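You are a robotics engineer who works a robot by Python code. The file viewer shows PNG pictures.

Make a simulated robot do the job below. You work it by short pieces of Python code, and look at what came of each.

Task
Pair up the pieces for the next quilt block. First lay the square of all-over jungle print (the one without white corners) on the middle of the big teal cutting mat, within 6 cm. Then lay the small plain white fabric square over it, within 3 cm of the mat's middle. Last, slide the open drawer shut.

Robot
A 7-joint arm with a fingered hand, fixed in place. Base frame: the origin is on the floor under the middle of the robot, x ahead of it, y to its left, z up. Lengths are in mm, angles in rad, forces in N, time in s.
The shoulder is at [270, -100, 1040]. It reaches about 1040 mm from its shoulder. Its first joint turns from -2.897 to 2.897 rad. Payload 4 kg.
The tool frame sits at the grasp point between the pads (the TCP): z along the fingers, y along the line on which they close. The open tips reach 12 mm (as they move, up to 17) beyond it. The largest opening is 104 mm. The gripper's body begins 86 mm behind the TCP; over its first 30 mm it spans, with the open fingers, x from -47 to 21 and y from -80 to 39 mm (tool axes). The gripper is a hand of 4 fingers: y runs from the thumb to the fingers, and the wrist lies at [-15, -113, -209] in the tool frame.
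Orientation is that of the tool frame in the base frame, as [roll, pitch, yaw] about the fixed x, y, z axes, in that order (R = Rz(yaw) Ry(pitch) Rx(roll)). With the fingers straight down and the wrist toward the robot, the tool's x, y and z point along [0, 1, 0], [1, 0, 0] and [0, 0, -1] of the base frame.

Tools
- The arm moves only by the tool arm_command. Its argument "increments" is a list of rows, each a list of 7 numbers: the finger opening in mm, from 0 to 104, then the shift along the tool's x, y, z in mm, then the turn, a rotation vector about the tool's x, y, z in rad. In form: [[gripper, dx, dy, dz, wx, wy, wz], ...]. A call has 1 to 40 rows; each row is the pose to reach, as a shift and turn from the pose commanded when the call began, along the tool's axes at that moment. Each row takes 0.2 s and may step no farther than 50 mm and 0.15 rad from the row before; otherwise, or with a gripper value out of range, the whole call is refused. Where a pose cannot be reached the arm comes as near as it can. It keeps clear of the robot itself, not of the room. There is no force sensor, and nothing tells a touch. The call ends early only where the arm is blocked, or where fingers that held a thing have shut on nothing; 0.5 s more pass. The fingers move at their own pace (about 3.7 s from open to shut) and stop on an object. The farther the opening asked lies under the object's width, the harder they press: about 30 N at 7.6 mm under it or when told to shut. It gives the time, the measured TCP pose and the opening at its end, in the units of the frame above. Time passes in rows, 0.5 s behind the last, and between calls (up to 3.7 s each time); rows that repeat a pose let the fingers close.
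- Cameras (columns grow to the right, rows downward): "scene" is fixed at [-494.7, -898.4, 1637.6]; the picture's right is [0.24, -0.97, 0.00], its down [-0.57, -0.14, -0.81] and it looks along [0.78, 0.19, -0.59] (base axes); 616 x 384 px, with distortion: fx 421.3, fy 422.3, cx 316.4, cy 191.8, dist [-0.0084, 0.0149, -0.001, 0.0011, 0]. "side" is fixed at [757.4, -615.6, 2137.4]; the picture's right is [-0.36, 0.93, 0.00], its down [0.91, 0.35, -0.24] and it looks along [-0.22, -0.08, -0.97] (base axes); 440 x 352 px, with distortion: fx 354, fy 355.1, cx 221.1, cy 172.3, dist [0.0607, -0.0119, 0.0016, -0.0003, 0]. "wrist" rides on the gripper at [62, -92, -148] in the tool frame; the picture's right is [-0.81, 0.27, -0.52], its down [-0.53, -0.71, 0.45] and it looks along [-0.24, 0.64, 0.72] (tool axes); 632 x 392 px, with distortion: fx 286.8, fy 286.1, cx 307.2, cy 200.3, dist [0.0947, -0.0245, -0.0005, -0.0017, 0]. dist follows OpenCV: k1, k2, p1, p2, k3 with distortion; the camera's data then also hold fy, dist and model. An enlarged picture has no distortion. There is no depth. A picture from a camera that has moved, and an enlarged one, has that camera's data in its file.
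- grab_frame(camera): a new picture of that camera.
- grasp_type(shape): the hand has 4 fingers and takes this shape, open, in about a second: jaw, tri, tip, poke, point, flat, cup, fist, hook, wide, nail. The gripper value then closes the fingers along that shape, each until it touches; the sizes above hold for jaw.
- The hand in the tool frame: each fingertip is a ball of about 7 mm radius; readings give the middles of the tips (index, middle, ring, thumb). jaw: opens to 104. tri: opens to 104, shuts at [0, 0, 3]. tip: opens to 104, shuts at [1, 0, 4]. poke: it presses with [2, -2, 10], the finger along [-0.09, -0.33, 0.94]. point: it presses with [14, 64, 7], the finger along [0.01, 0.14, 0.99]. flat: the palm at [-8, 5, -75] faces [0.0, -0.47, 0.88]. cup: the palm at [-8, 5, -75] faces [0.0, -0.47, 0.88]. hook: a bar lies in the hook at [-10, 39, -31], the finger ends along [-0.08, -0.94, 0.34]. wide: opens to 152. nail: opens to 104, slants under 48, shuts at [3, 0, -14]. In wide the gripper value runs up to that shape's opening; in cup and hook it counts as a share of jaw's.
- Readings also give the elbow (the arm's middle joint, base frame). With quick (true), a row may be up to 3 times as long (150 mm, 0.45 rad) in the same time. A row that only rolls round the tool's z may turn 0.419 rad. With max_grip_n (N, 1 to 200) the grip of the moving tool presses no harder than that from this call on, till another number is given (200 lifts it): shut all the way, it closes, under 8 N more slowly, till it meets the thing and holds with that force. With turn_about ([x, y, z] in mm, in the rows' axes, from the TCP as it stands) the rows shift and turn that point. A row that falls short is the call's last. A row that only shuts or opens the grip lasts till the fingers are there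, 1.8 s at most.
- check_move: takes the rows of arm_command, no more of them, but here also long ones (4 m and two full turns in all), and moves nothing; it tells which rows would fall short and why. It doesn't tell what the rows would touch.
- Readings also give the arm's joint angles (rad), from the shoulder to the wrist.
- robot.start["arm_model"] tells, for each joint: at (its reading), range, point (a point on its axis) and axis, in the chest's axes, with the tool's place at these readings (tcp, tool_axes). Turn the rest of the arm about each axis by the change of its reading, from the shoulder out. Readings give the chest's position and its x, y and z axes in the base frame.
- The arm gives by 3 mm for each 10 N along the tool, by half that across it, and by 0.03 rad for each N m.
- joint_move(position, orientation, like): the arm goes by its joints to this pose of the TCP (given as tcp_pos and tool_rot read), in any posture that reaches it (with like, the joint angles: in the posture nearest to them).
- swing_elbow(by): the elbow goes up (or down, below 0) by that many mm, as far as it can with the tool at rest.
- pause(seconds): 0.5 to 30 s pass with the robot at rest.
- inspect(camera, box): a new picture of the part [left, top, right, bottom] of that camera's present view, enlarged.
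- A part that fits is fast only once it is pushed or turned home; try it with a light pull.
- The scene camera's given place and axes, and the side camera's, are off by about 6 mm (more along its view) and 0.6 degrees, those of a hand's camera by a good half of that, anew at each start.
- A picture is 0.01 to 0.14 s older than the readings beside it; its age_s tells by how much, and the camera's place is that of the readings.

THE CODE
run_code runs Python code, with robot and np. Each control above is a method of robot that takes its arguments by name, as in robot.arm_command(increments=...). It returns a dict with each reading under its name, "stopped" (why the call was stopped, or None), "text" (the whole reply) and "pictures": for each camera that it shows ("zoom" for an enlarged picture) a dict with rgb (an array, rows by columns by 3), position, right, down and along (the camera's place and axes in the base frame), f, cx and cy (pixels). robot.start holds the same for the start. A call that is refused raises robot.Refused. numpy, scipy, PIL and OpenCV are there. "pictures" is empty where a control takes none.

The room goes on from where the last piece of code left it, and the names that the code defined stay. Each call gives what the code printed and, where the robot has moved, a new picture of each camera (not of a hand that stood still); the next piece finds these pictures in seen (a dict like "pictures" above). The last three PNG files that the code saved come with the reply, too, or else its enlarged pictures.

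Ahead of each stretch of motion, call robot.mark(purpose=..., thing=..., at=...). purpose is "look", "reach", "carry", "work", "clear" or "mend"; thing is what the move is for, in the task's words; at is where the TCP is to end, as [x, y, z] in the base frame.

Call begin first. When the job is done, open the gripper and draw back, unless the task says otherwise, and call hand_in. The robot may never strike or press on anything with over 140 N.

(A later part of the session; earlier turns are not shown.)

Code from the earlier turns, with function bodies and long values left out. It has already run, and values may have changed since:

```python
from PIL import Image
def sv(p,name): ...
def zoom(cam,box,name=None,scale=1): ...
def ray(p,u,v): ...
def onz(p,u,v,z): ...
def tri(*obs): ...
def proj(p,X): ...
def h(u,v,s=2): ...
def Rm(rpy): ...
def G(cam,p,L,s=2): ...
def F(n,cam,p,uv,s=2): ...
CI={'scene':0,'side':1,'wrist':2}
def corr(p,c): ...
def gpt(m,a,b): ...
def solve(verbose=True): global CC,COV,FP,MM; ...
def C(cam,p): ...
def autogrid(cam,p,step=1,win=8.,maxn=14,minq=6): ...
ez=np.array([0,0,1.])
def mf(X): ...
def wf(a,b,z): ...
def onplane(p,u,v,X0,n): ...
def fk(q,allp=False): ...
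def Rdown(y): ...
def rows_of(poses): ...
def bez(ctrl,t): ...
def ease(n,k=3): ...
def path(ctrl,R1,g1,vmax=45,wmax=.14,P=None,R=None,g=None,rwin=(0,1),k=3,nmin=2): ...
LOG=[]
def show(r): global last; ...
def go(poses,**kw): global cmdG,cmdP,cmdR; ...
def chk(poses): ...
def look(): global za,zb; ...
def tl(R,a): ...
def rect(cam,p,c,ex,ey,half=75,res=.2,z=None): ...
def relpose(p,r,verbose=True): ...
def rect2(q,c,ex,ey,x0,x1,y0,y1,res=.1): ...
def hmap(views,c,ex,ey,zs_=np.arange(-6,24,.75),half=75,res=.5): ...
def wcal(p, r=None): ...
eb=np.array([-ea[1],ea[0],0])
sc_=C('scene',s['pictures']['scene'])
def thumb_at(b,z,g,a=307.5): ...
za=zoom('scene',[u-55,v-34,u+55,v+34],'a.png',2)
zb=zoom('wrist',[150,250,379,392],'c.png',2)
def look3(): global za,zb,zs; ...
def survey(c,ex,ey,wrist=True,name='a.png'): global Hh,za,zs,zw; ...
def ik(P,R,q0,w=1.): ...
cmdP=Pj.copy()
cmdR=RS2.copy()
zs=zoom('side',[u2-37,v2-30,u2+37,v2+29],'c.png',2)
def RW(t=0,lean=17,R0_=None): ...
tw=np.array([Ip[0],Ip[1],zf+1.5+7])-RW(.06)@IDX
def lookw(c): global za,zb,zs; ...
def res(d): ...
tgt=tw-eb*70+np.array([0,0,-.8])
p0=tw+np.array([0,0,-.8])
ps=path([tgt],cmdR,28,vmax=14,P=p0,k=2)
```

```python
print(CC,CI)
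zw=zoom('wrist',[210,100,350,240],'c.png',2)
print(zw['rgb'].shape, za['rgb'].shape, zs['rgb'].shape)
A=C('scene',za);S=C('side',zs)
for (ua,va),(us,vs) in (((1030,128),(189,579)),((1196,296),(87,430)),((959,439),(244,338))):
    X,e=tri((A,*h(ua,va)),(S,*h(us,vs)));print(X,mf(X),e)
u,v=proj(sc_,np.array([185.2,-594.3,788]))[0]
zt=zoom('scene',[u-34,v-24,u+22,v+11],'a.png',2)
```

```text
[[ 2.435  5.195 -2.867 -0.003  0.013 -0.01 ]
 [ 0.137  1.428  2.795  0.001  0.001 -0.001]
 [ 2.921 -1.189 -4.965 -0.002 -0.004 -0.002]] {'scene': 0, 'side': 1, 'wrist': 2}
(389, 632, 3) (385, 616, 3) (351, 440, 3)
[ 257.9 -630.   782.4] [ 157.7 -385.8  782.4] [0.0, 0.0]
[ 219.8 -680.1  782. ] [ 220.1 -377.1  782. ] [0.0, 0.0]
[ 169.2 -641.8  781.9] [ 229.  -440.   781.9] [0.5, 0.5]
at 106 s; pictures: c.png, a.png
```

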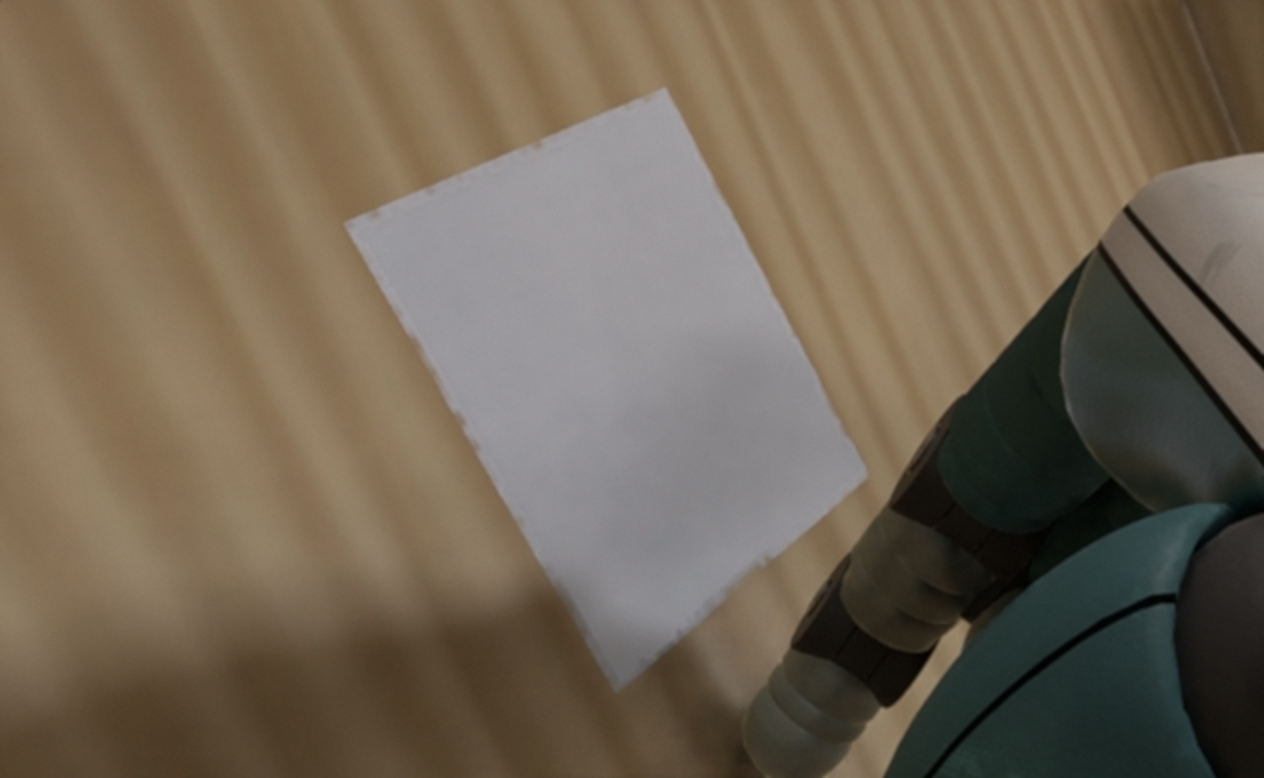

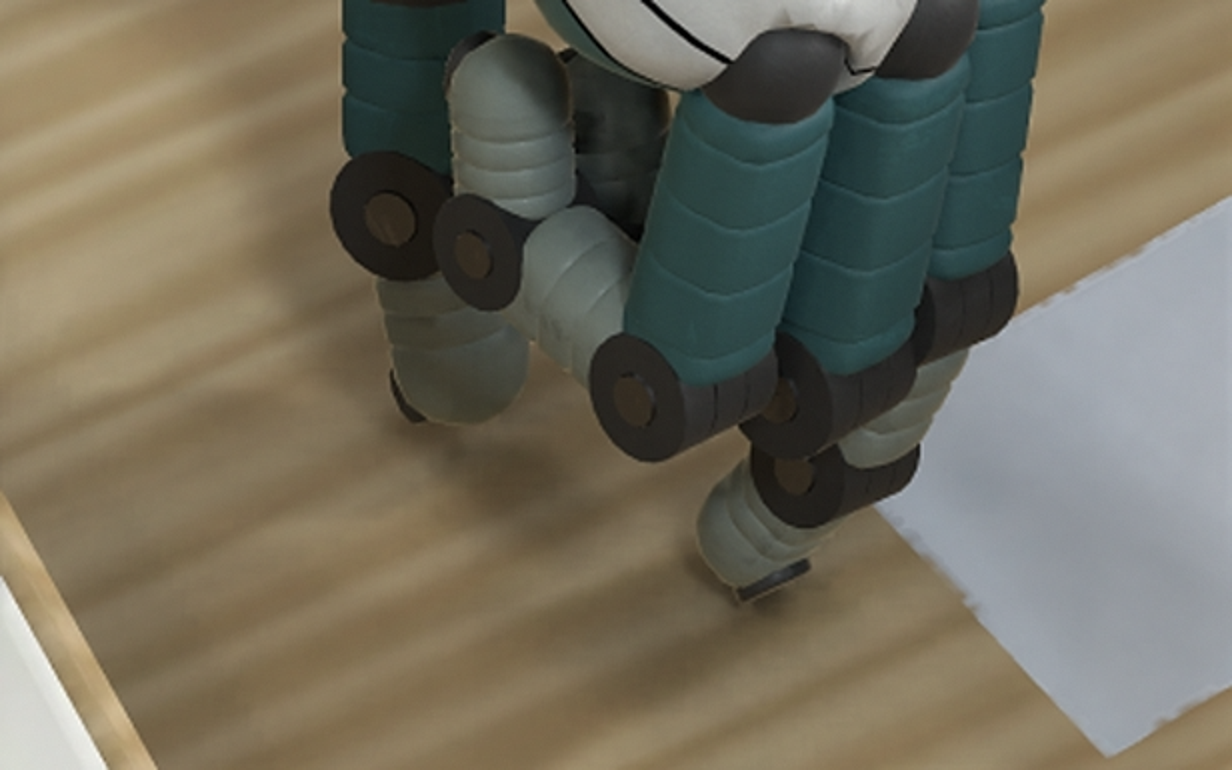

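```python
from scipy.optimize import least_squares
W=C('wrist',zw)
Wc3=np.array([wf(157.7,-385.8,782.1),wf(220.2,-377.1,782.1),wf(229,-439.9,782.1),wf(166.6,-448.6,782.1)])
px=np.array([h(344,223),h(667,86),h(869,475),h(618,693)])
print(proj(W,Wc3)-px)
def sh(W,d):
    q=dict(W);q['position']=np.array(W['position'])+d;return q
r=least_squares(lambda d:(proj(sh(W,d),Wc3)-px).ravel(),np.zeros(3));print('shift',r.x,r.fun.round(2))
Wb=sh(C('wrist',zb),r.x);T=C('scene',zt)
X,e=tri((Wb,*h(680,204)),(T,*h(754,532)));print('index',X,e)
X,e=tri((C('wrist',zb),*h(680,204)),(T,*h(754,532)));print('index unshifted',X,e)
for t in ([185.2,-594.3,790.6],[197.5,-552.7,794.5]):
    print((proj(T,np.array(t))+.5)*2-.5,(proj(C('wrist',zb),np.array(t))+.5)*2-.5,(proj(Wb,np.array(t))+.5)*2-.5)
for z in (781,782,783,784): print(z,onz(T,*h(740,604),z))
```

```text
[[-2.432 -0.571]
 [-3.309  0.981]
 [-1.875  1.109]
 [-2.292  0.112]]
shift [ 0.335  0.081 -0.577] [ 0.27 -1.01 -1.05  0.59  0.33  0.86  0.34 -0.12]
index [ 184.7 -593.8  790.4] [0.2, 0.2]
index unshifted [ 184.2 -594.   790.8] [0.2, 0.2]
[[761.186 527.594]] [[674.756 200.932]] [[679.321 200.56 ]]
[[465.807 362.994]] [[584.952 474.905]] [[590.196 474.701]]
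781 [ 181.245 -592.404  781.   ]
782 [ 180.448 -592.767  782.   ]
783 [ 179.651 -593.129  783.   ]
784 [ 178.855 -593.492  784.   ]
at 106 s; pictures: none, as the robot has not moved
```

```python
u,v=proj(sc_,np.array([184.7,-593.8,790.4]))[0]
acc=[]
for i in range(4):
    zt2=zoom('scene',[u-11,v-7,u+11,v+7]);acc.append(np.asarray(zt2['rgb']).astype(float))
im=np.clip(np.mean(acc,0)*1.7,0,255).astype(np.uint8)
Image.fromarray(im).resize((im.shape[1]*2,im.shape[0]*2),Image.BICUBIC).save('a.png')
T2=C('scene',zt2);print((proj(T2,np.array([184.7,-593.8,790.4]))+.5)*2-.5, T2['f']*2/np.linalg.norm(T2['position']-np.array([184.7,-593.8,790.4])))
```

```text
[[627.773 391.239]] 11.562249567396679
at 106 s; pictures: a.png
```

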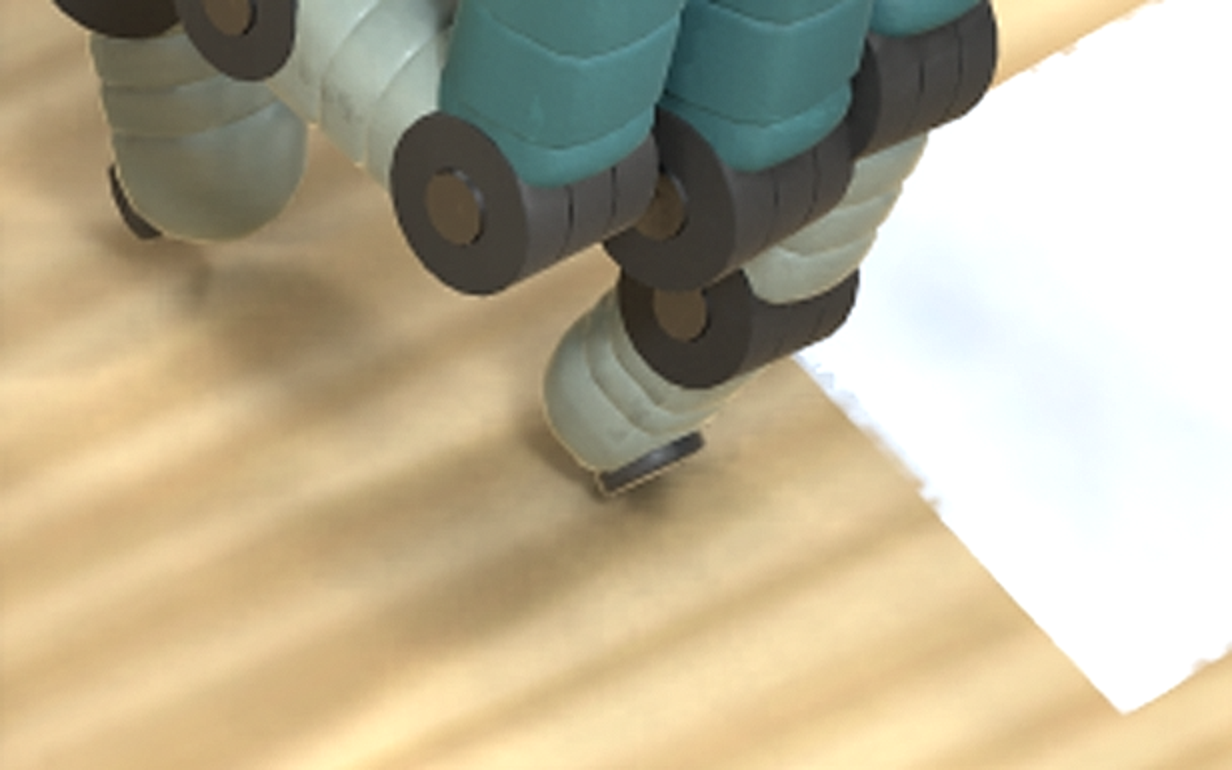

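```python
tw2=tw+np.array([0,0,-3.3])
robot.mark(purpose='mend',thing='small plain white fabric square',at=(tw2-eb*12).tolist())
ps=path([cmdP+ez*10+eb*15,tw2+ez*18-eb*5,tw2+ez*12,tw2],cmdR,28,vmax=22,k=2)
ps+=path([tw2-eb*12],cmdR,28,vmax=5,P=tw2,k=1)
for p in ps: print(mf(p[0]))
go(ps)
lookw(wf(193,-440,782))
```

```text
[ 164.7 -465.2  797.8]
[ 164.7 -451.5  801.9]
[ 164.7 -433.7  804.7]
[ 164.7 -415.8  804.8]
[ 164.7 -403.1  799.1]
[ 164.7 -401.6  792.2]
[ 164.7 -404.   792.2]
[ 164.7 -407.6  792.2]
[ 164.7 -411.2  792.2]
[ 164.7 -413.6  792.2]
time_s: 108.6
tcp_pos: [235.9, -616.9, 796.8]
tool_rot: [-3.087, 0.297, -0.265]
finger_gap: 31.1
shape: tip
fingertips: [[-0.7, 22.2, 3.5], [-9.2, -3.5, -46.6], [-25.2, -7.4, -55.2], [-0.1, -22.7, 3.1]]
joint angles: [-0.899, -0.927, -2.196, 2.213, -1.986, 1.091, 1.824]
elbow: [76.3, -398.5, 1274.6]
joints allow a turn about the tool's z of: [1.745, -0.873]
chest position: [271.4, -1.2, 1039.7]
chest axes: [[1.0, 0.0, -0.001], [0.0, 1.0, 0.0018], [0.001, -0.0018, 1.0]]
stopped None cmd [ 233.3 -615.2  792.2] err [ 2.6 -1.7  4.6] rot err [-0.008 -0.001  0.001]
tips world [[228.2, -637.6, 792.5], [240.9, -617.3, 844.2], [229.5, -610.6, 857.3], [241.3, -594.7, 795.1]]
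at 109 s; pictures: scene, wrist, side, a.png, b.png, c.png
```

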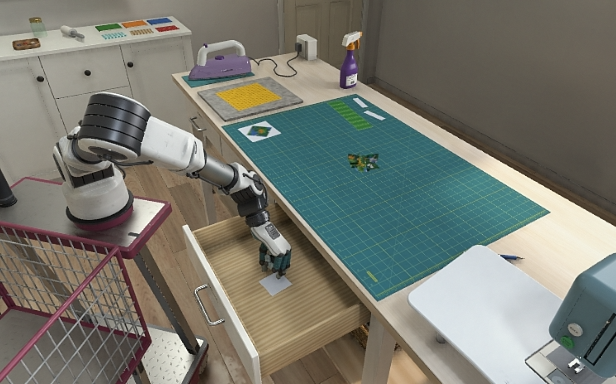

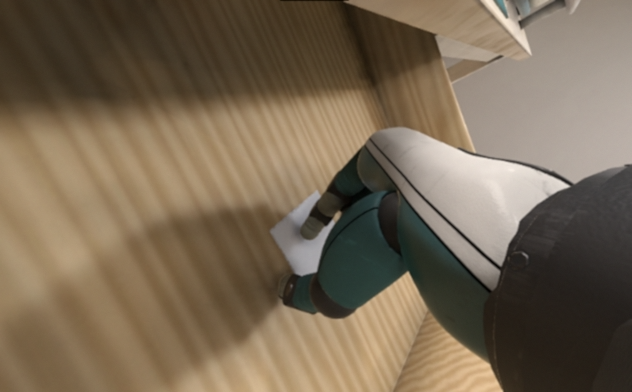

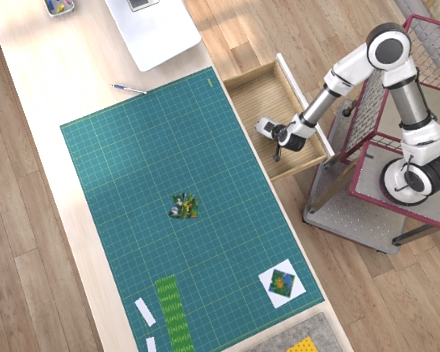

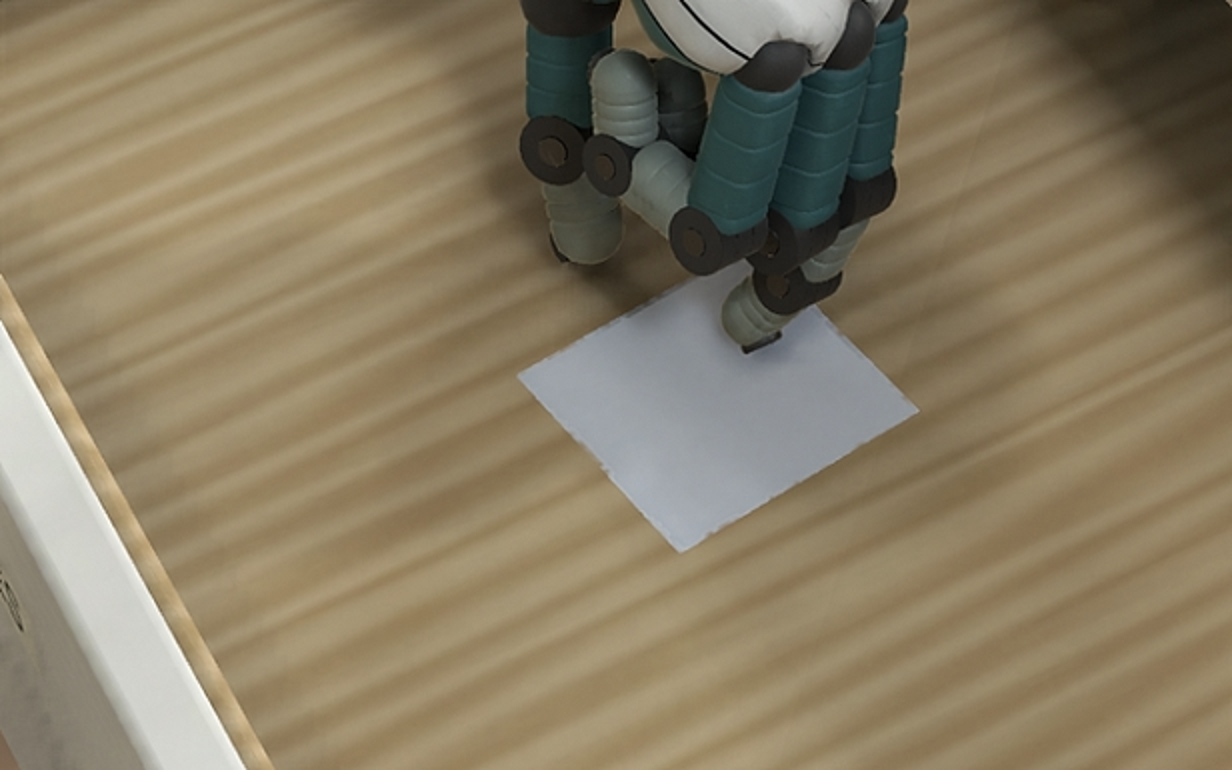

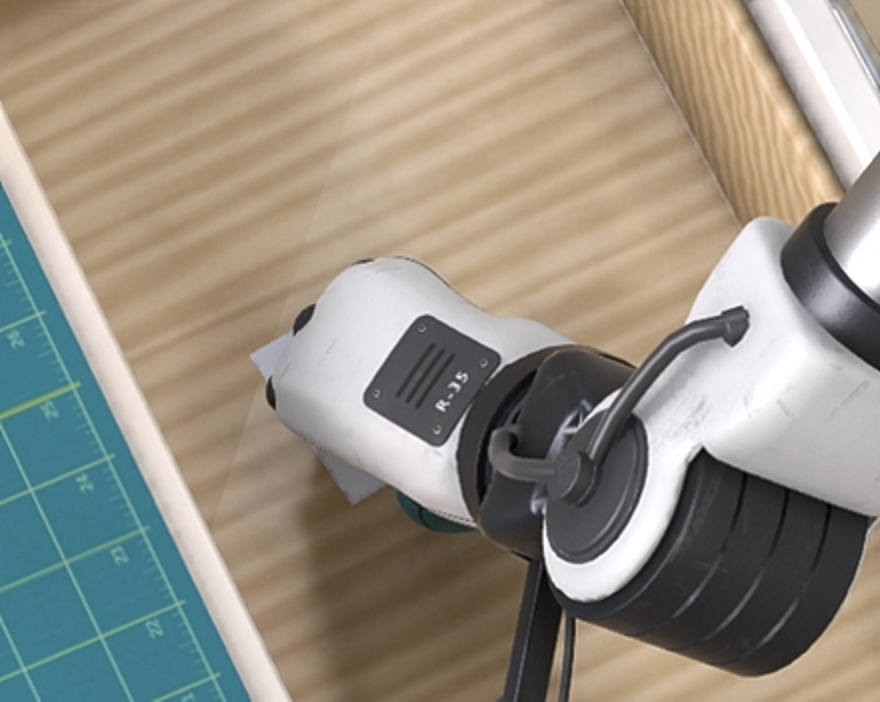

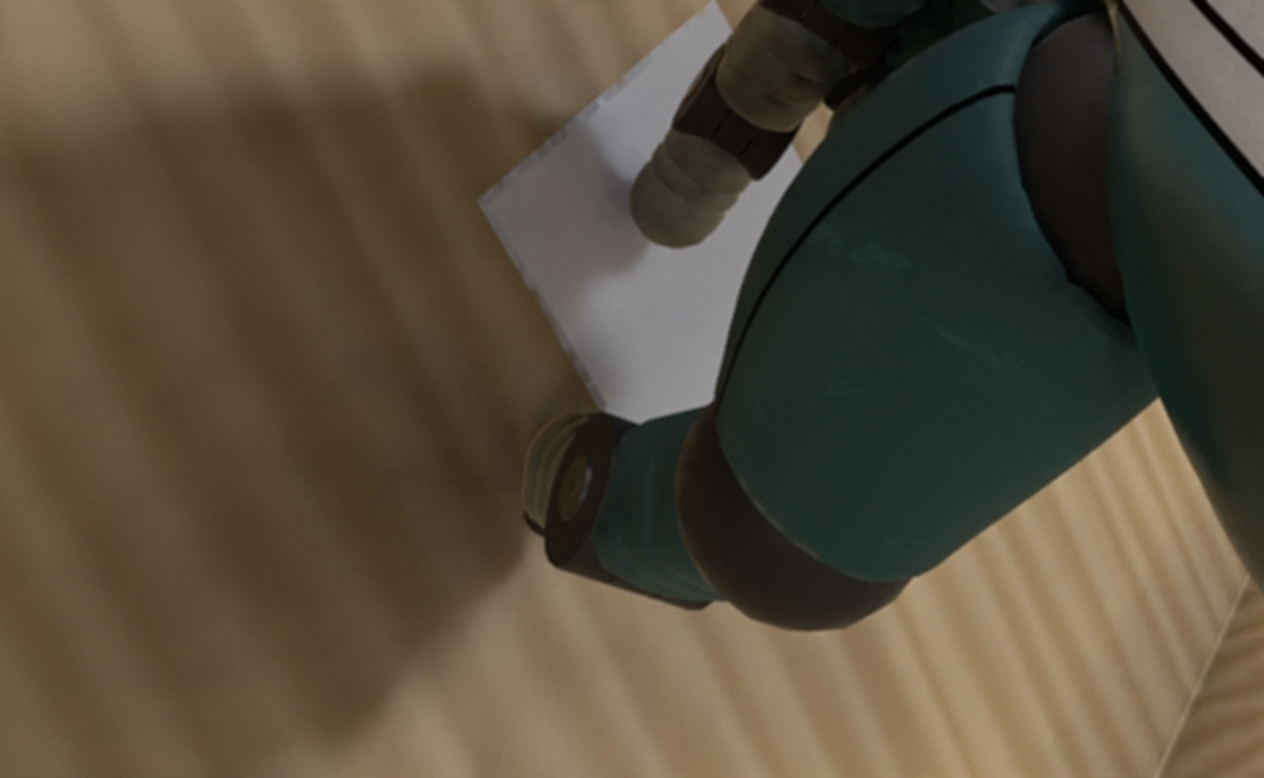

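```python
for i,(P,R,g,r) in enumerate(LOG):
    print(i,r.get('time_s'),mf(P),g,r.get('finger_gap'),r.get('shape'),(np.array(r['tcp_pos'])-P).round(1),np.round(R[2],2),list(r['pictures'].keys()))
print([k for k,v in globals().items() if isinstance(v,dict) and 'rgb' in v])
import os;print(sorted(os.listdir('.')))
```

```text
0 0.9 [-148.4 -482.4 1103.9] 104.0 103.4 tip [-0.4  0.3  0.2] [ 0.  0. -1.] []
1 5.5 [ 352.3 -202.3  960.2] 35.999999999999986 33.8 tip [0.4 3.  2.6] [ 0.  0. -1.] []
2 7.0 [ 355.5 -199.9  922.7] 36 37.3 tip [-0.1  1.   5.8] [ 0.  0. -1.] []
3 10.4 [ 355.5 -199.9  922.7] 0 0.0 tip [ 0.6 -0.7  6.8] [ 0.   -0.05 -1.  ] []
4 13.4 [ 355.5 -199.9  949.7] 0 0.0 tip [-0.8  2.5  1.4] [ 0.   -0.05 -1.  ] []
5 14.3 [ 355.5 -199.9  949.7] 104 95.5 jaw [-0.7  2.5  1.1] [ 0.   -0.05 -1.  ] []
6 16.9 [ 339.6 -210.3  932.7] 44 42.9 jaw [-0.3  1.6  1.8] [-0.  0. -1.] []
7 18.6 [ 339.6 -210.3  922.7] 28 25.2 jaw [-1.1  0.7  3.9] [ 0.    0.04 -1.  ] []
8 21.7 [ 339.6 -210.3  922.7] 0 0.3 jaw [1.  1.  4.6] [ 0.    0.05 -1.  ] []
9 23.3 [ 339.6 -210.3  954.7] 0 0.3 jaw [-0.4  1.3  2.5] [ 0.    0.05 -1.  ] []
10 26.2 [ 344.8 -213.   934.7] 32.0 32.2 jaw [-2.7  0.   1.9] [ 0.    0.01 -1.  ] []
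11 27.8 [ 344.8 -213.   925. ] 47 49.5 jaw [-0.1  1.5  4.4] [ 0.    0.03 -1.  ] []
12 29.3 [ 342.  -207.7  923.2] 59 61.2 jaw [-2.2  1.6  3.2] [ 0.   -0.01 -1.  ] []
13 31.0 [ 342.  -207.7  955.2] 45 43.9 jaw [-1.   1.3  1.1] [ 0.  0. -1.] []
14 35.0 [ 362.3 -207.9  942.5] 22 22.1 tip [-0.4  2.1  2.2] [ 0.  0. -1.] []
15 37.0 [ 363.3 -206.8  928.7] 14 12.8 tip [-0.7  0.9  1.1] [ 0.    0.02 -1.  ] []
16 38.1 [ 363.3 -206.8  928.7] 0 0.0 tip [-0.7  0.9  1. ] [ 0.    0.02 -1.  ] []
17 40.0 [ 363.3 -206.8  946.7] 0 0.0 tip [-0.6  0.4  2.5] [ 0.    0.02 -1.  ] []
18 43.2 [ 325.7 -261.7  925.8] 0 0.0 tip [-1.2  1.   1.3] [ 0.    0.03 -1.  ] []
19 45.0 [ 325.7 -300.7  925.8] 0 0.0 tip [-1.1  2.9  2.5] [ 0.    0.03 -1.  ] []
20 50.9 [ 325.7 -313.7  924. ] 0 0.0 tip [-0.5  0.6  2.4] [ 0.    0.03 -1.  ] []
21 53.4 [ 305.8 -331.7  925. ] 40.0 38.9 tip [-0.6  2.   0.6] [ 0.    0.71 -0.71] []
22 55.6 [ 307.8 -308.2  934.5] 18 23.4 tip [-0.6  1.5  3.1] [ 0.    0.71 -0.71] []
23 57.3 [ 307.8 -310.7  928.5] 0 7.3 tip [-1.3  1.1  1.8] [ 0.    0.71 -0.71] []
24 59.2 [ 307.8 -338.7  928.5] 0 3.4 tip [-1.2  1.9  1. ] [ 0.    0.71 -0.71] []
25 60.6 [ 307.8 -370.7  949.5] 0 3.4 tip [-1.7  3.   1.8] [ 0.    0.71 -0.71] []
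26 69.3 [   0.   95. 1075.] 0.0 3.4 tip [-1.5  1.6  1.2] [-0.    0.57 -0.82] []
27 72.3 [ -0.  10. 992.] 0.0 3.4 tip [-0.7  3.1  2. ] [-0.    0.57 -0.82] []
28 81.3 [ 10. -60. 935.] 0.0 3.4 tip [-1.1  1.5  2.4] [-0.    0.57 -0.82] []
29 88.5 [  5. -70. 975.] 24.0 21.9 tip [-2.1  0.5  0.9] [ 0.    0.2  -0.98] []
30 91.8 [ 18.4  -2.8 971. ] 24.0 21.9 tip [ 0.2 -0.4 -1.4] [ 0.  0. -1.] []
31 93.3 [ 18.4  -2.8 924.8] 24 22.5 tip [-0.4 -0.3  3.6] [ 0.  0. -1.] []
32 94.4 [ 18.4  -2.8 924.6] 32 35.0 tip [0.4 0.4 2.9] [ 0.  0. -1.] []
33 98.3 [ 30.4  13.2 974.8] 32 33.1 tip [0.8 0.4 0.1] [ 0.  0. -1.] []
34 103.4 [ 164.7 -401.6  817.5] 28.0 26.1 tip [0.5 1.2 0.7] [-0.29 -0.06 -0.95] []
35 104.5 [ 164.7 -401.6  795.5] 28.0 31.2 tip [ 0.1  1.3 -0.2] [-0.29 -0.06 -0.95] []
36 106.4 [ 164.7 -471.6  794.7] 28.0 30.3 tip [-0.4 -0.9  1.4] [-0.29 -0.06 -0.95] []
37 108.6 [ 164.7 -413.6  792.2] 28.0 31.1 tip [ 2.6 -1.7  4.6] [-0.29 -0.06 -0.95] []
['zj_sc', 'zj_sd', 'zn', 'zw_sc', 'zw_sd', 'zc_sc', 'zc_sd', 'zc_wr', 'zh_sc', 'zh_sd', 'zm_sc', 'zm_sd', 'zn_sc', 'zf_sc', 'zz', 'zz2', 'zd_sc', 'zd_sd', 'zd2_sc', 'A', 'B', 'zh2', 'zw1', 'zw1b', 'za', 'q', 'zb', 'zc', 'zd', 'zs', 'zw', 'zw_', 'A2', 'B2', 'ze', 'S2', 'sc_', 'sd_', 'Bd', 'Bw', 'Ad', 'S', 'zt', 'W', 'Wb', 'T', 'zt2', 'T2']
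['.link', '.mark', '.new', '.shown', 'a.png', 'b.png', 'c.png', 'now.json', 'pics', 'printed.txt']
at 109 s; pictures: none, as the robot has not moved
```

```python
L=sorted(os.listdir('pics'));print(len(L));print(L)
```

```text
_scene.json', '057_scene.png', '057_side.json', '057_side.png', '057_wrist.json', '057_wrist.png', '059_zoom.json', '059_zoom.png', '060_zoom.json', '060_zoom.png', '061_scene.json', '061_scene.png', '061_side.json', '061_side.png', '061_wrist.json', '061_wrist.png', '062_zoom.json', '062_zoom.png', '063_zoom.json', '063_zoom.png', '064_zoom.json', '064_zoom.png', '065_zoom.json', '065_zoom.png', '066_zoom.json', '066_zoom.png', '068_zoom.json', '068_zoom.png', '069_zoom.json', '069_zoom.png', '070_scene.json', '070_scene.png', '070_side.json', '070_side.png', '070_wrist.json', '070_wrist.png', '072_zoom.json', '072_zoom.png', '073_zoom.json', '073_zoom.png', '074_scene.json', '074_scene.png', '074_side.json', '074_side.png', '074_wrist.json', '074_wrist.png', '075_zoom.json', '075_zoom.png', '076_zoom.json', '076_zoom.png', '079_zoom.json', '079_zoom.png', '080_zoom.json', '080_zoom.png', '081_scene.json', '081_scene.png', '081_side.json', '081_side.png', '081_wrist.json', '081_wrist.png', '082_zoom.json', '082_zoom.png', '084_zoom.json', '084_zoom.png', '085_zoom.json', '085_zoom.png', '086_scene.json', '086_scene.png', '086_side.json', '086_side.png', '086_wrist.json', '086_wrist.png', '088_zoom.json', '088_zoom.png', '089_zoom.json', '089_zoom.png', '090_scene.json', '090_scene.png', '090_side.json', '090_side.png', '090_wrist.json', '090_wrist.png', '091_zoom.json', '091_zoom.png', '092_zoom.json', '092_zoom.png', '093_zoom.json', '093_zoom.png', '095_zoom.json', '095_zoom.png', '096_zoom.json', '096_zoom.png', '097_zoom.json', '097_zoom.png',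 '098_zoom.json', '098_zoom.png', '099_scene.json', '099_scene.png', '099_side.json', '099_side.png', '099_wrist.json', '099_wrist.png', '100_zoom.json', '100_zoom.png', '103_zoom.json', '103_zoom.png', '104_zoom.json', '104_zoom.png', '105_scene.json', '105_scene.png', '105_side.json', '105_side.png', '105_wrist.json', '105_wrist.png', '106_zoom.json', '106_zoom.png', '108_zoom.json', '108_zoom.png', '109_zoom.json', '109_zoom.png', '110_scene.json', '110_scene.png', '110_side.json', '110_side.png', '110_wrist.json', '110_wrist.png', '112_zoom.json', '112_zoom.png', '113_zoom.json', '113_zoom.png', '114_zoom.json', '114_zoom.png', '115_scene.json', '115_scene.png', '115_side.json', '115_side.png', '115_wrist.json', '115_wrist.png', '117_zoom.json', '117_zoom.png', '118_zoom.json', '118_zoom.png', '119_scene.json', '119_scene.png', '119_side.json', '119_side.png', '119_wrist.json', '119_wrist.png', '120_zoom.json', '120_zoom.png', '121_zoom.json', '121_zoom.png', '122_zoom.json', '122_zoom.png', '123_zoom.json', '123_zoom.png', '125_zoom.json', '125_zoom.png', '126_zoom.json', '126_zoom.png', '127_zoom.json', '127_zoom.png', '128_scene.json', '128_scene.png', '128_side.json', '128_side.png', '128_wrist.json', '128_wrist.png', '130_zoom.json', '130_zoom.png', '131_zoom.json', '131_zoom.png', '132_zoom.json', '132_zoom.png', '133_scene.json', '133_scene.png', '133_side.json', '133_side.png', '133_wrist.json', '133_wrist.png', '135_zoom.json', '135_zoom.png', '136_zoom.json', '136_zoom.png', '137_zoom.json', '137_zoom.png', '138_scene.json', '138_scene.png', '138_side.json', '138_side.png', '138_wrist.json', '138_wrist.png', '139_zoom.json', '139_zoom.png', '141_scene.json', '141_scene.png', '141_side.json', '141_side.png', '141_wrist.json', '141_wrist.png', '143_zoom.json',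 '143_zoom.png', '144_zoom.json', '144_zoom.png', '145_zoom.json', '145_zoom.png', '146_scene.json', '146_scene.png', '146_side.json', '146_side.png', '146_wrist.json', '146_wrist.png', '148_zoom.json', '148_zoom.png', '149_zoom.json', '149_zoom.png', '150_zoom.json', '150_zoom.png', '151_scene.json', '151_scene.png', '151_side.json', '151_side.png', '151_wrist.json', '151_wrist.png', '153_zoom.json', '153_zoom.png', '154_zoom.json', '154_zoom.png', '155_zoom.json', '155_zoom.png', '156_scene.json', '156_scene.png', '156_side.json', '156_side.png', '156_wrist.json', '156_wrist.png', '157_zoom.json', '157_zoom.png', '159_zoom.json', '159_zoom.png', '160_zoom.json', '160_zoom.png', '161_zoom.json', '161_zoom.png', '162_scene.json', '162_scene.png', '162_side.json', '162_side.png', '162_wrist.json', '162_wrist.png', '164_zoom.json', '164_zoom.png', '165_zoom.json', '165_zoom.png', '166_zoom.json', '166_zoom.png', '167_scene.json', '167_scene.png', '167_side.json', '167_side.png', '167_wrist.json', '167_wrist.png', '168_zoom.json', '168_zoom.png', '169_zoom.json', '169_zoom.png', '172_zoom.json', '172_zoom.png', '173_zoom.json', '173_zoom.png', '174_scene.json', '174_scene.png', '174_side.json', '174_side.png', '174_wrist.json', '174_wrist.png', '175_zoom.json', '175_zoom.png', '176_zoom.json', '176_zoom.png', '177_zoom.json', '177_zoom.png', '179_zoom.json', '179_zoom.png', '180_zoom.json', '180_zoom.png', '181_zoom.json', '181_zoom.png', '182_scene.json', '182_scene.png', '182_side.json', '182_side.png', '182_wrist.json', '182_wrist.png', '184_zoom.json', '184_zoom.png', '185_zoom.json', '185_zoom.png', '186_zoom.json', '186_zoom.png', '187_scene.json', '187_scene.png', '187_side.json', '187_side.png', '187_wrist.json', '187_wrist.png', '189_zoom.json', '189_zoom.png', '190_zoom.json',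 '190_zoom.png', '191_zoom.json', '191_zoom.png', '192_scene.json', '192_scene.png', '192_side.json', '192_side.png', '192_wrist.json', '192_wrist.png', '193_zoom.json', '193_zoom.png', '194_zoom.json', '194_zoom.png', '195_zoom.json', '195_zoom.png', '196_zoom.json', '196_zoom.png', '198_scene.json', '198_scene.png', '198_side.json', '198_side.png', '198_wrist.json', '198_wrist.png', '200_zoom.json', '200_zoom.png', '201_zoom.json', '201_zoom.png', '202_zoom.json', '202_zoom.png', '203_zoom.json', '203_zoom.png', '204_scene.json', '204_scene.png', '204_side.json', '204_side.png', '204_wrist.json', '204_wrist.png', '206_zoom.json', '206_zoom.png', '207_zoom.json', '207_zoom.png', '208_scene.json', '208_scene.png', '208_side.json', '208_side.png', '208_wrist.json', '208_wrist.png', '210_zoom.json', '210_zoom.png', '211_zoom.json', '211_zoom.png', '212_scene.json', '212_scene.png', '212_side.json', '212_side.png', '212_wrist.json', '212_wrist.png', '213_wrist.json', '213_wrist.png', '215_zoom.json', '215_zoom.png', '216_zoom.json', '216_zoom.png', '217_zoom.json', '217_zoom.png', '218_scene.json', '218_scene.png', '218_side.json', '218_side.png', '218_wrist.json', '218_wrist.png', '220_zoom.json', '220_zoom.png', '221_zoom.json', '221_zoom.png', '222_zoom.json', '222_zoom.png', '223_zoom.json', '223_zoom.png', '224_zoom.json', '224_zoom.png', '225_zoom.json', '225_zoom.png', '226_scene.json', '226_scene.png', '226_side.json', '226_side.png', '226_wrist.json', '226_wrist.png', '228_scene.json', '228_scene.png', '228_side.json', '228_side.png', '228_wrist.json', '228_wrist.png', '230_zoom.json', '230_zoom.png', '231_zoom.json', '231_zoom.png', '232_zoom.json', '232_zoom.png', '233_scene.json', '233_scene.png', '233_side.json', '233_side.png', '233_wrist.json', '233_wrist.png',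 '234_zoom.json', '234_zoom.png', '235_zoom.json', '235_zoom.png', '236_zoom.json', '236_zoom.png', '237_scene.json', '237_scene.png', '238_side.json', '238_side.png', '239_wrist.json', '239_wrist.png', '241_zoom.json', '241_zoom.png', '242_zoom.json', '242_zoom.png', '243_zoom.json', '243_zoom.png', '244_scene.json', '244_scene.png', '244_side.json', '244_side.png', '244_wrist.json', '244_wrist.png', '247_zoom.json', '247_zoom.png', '248_zoom.json', '248_zoom.png', '249_zoom.json', '249_zoom.png', '250_scene.json', '250_scene.png', '250_side.json', '250_side.png', '250_wrist.json', '250_wrist.png', '251_zoom.json', '251_zoom.png', '252_zoom.json', '252_zoom.png', '253_zoom.json', '253_zoom.png', '254_zoom.json', '254_zoom.png', '255_zoom.json', '255_zoom.png', '256_zoom.json', '256_zoom.png', '258_zoom.json', '258_zoom.png', '259_zoom.json', '259_zoom.png', '260_zoom.json', '260_zoom.png', '261_scene.json', '261_scene.png', '261_side.json', '261_side.png', '261_wrist.json', '261_wrist.png']
at 109 s; pictures: none, as the robot has not moved
```

```python
from PIL import ImageDraw
Z=[f for f in L if f.endswith('zoom.png')]
print([f[:3] for f in Z if int(f[:3])<100])
def sheet(fs,name,nc=3):
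    W_,H_=632,392
    im=Image.new('RGB',(W_*nc,H_*((len(fs)+nc-1)//nc)))
    for i,f in enumerate(fs):
        a=Image.open('pics/'+f).convert('RGB');a=a.point(lambda x:int(255*(x/255)**.7))
        ImageDraw.Draw(a).text((5,5),f,fill=(255,0,0));im.paste(a,(W_*(i%nc),H_*(i//nc)))
    im.save(name)
sheet([f for f in Z if 44<=int(f[:3])<=66][-12:],'a.png')
sheet([f for f in Z if 67<=int(f[:3])<=93][:12],'b.png')
```

```text
['002', '003', '004', '005', '006', '007', '008', '009', '010', '011', '012', '013', '014', '015', '016', '017', '018', '019', '020', '021', '022', '023', '024', '025', '026', '027', '032', '034', '035', '037', '038', '041', '042', '044', '045', '046', '047', '049', '050', '052', '055', '056', '059', '060', '062', '063', '064', '065', '066', '068', '069', '072', '073', '075', '076', '079', '080', '082', '084', '085', '088', '089', '091', '092', '093', '095', '096', '097', '098']
at 109 s; pictures: a.png, b.png
```

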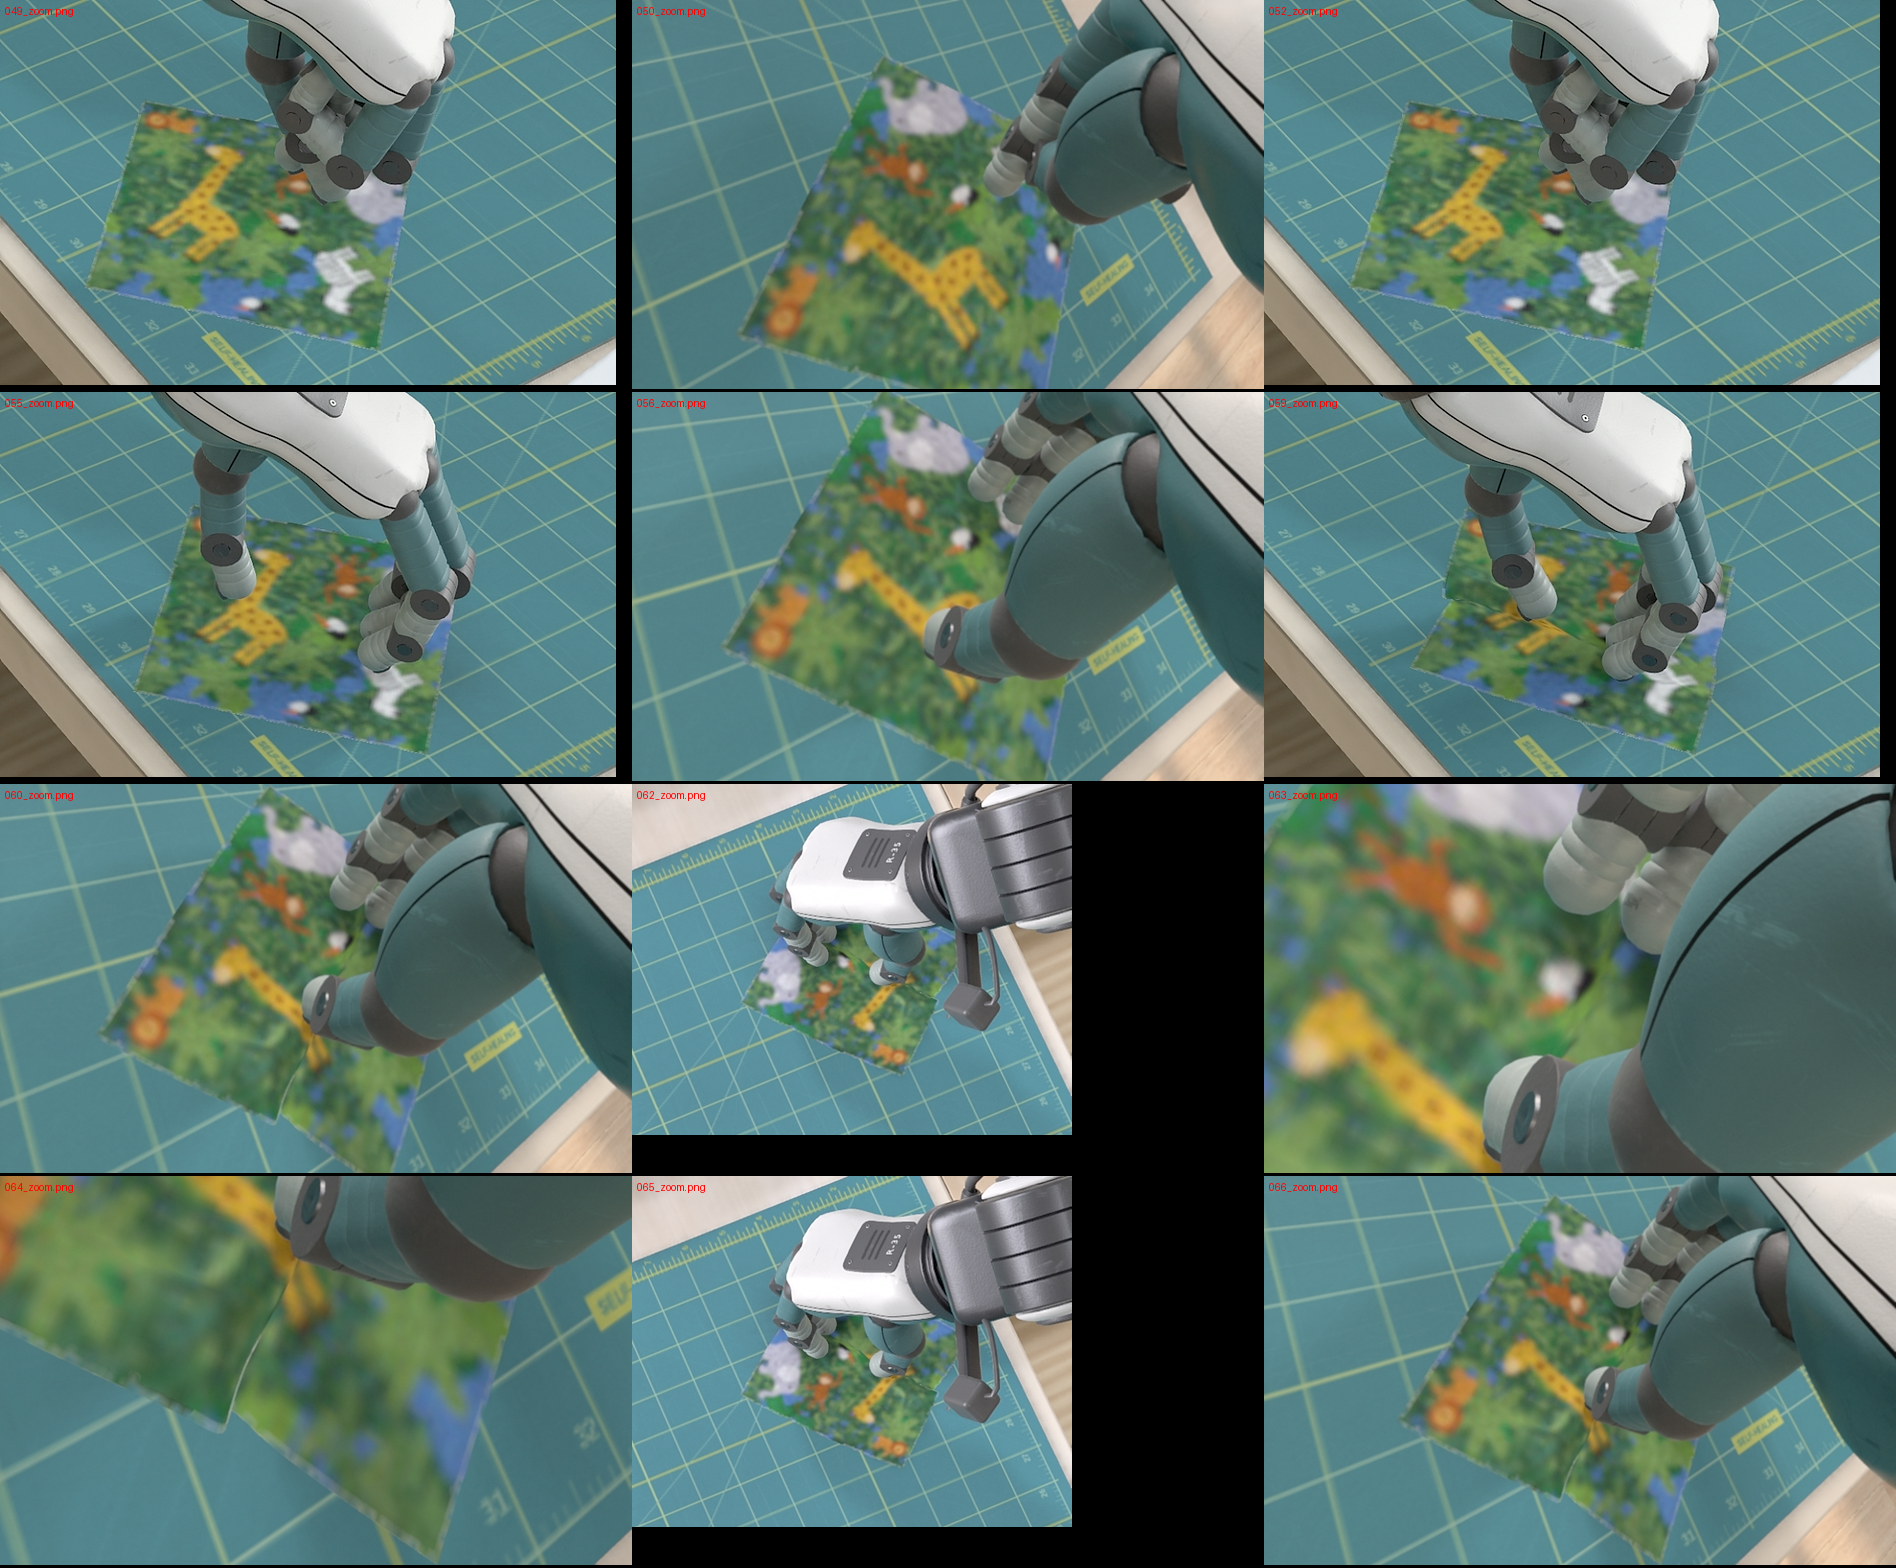

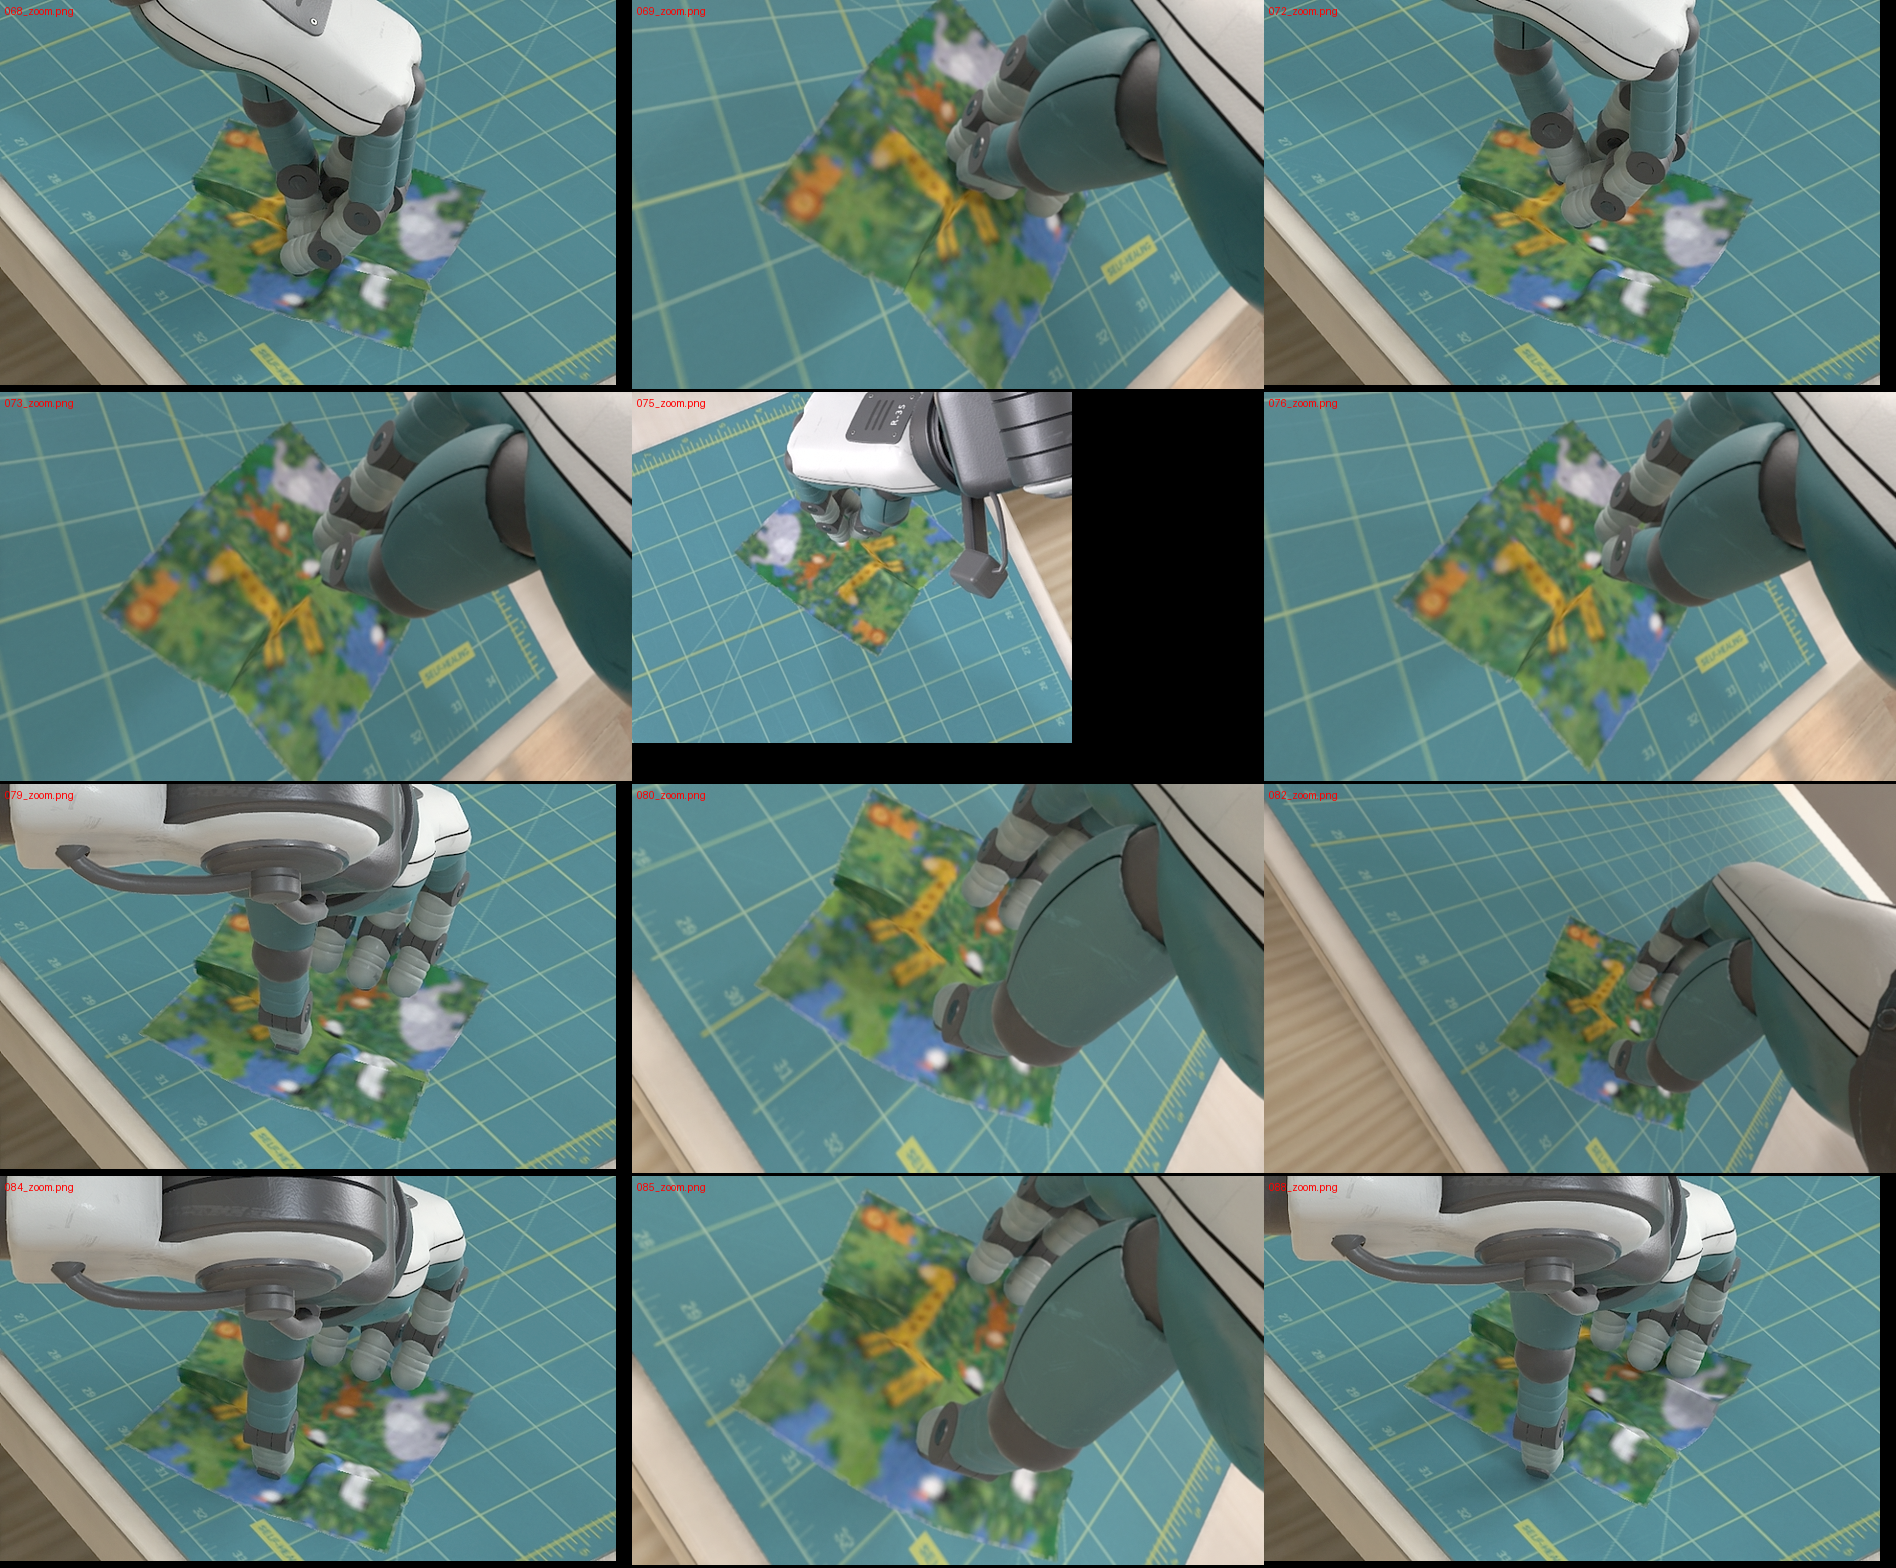

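```python
sheet([f for f in Z if 32<=int(f[:3])<=50][:12],'a.png')
sheet([f for f in Z if 112<=int(f[:3])<=132][-15:],'b.png')
sheet([f for f in Z if 135<=int(f[:3])<=161][:18],'c.png')
```

```text
at 109 s; pictures: a.png, b.png
```

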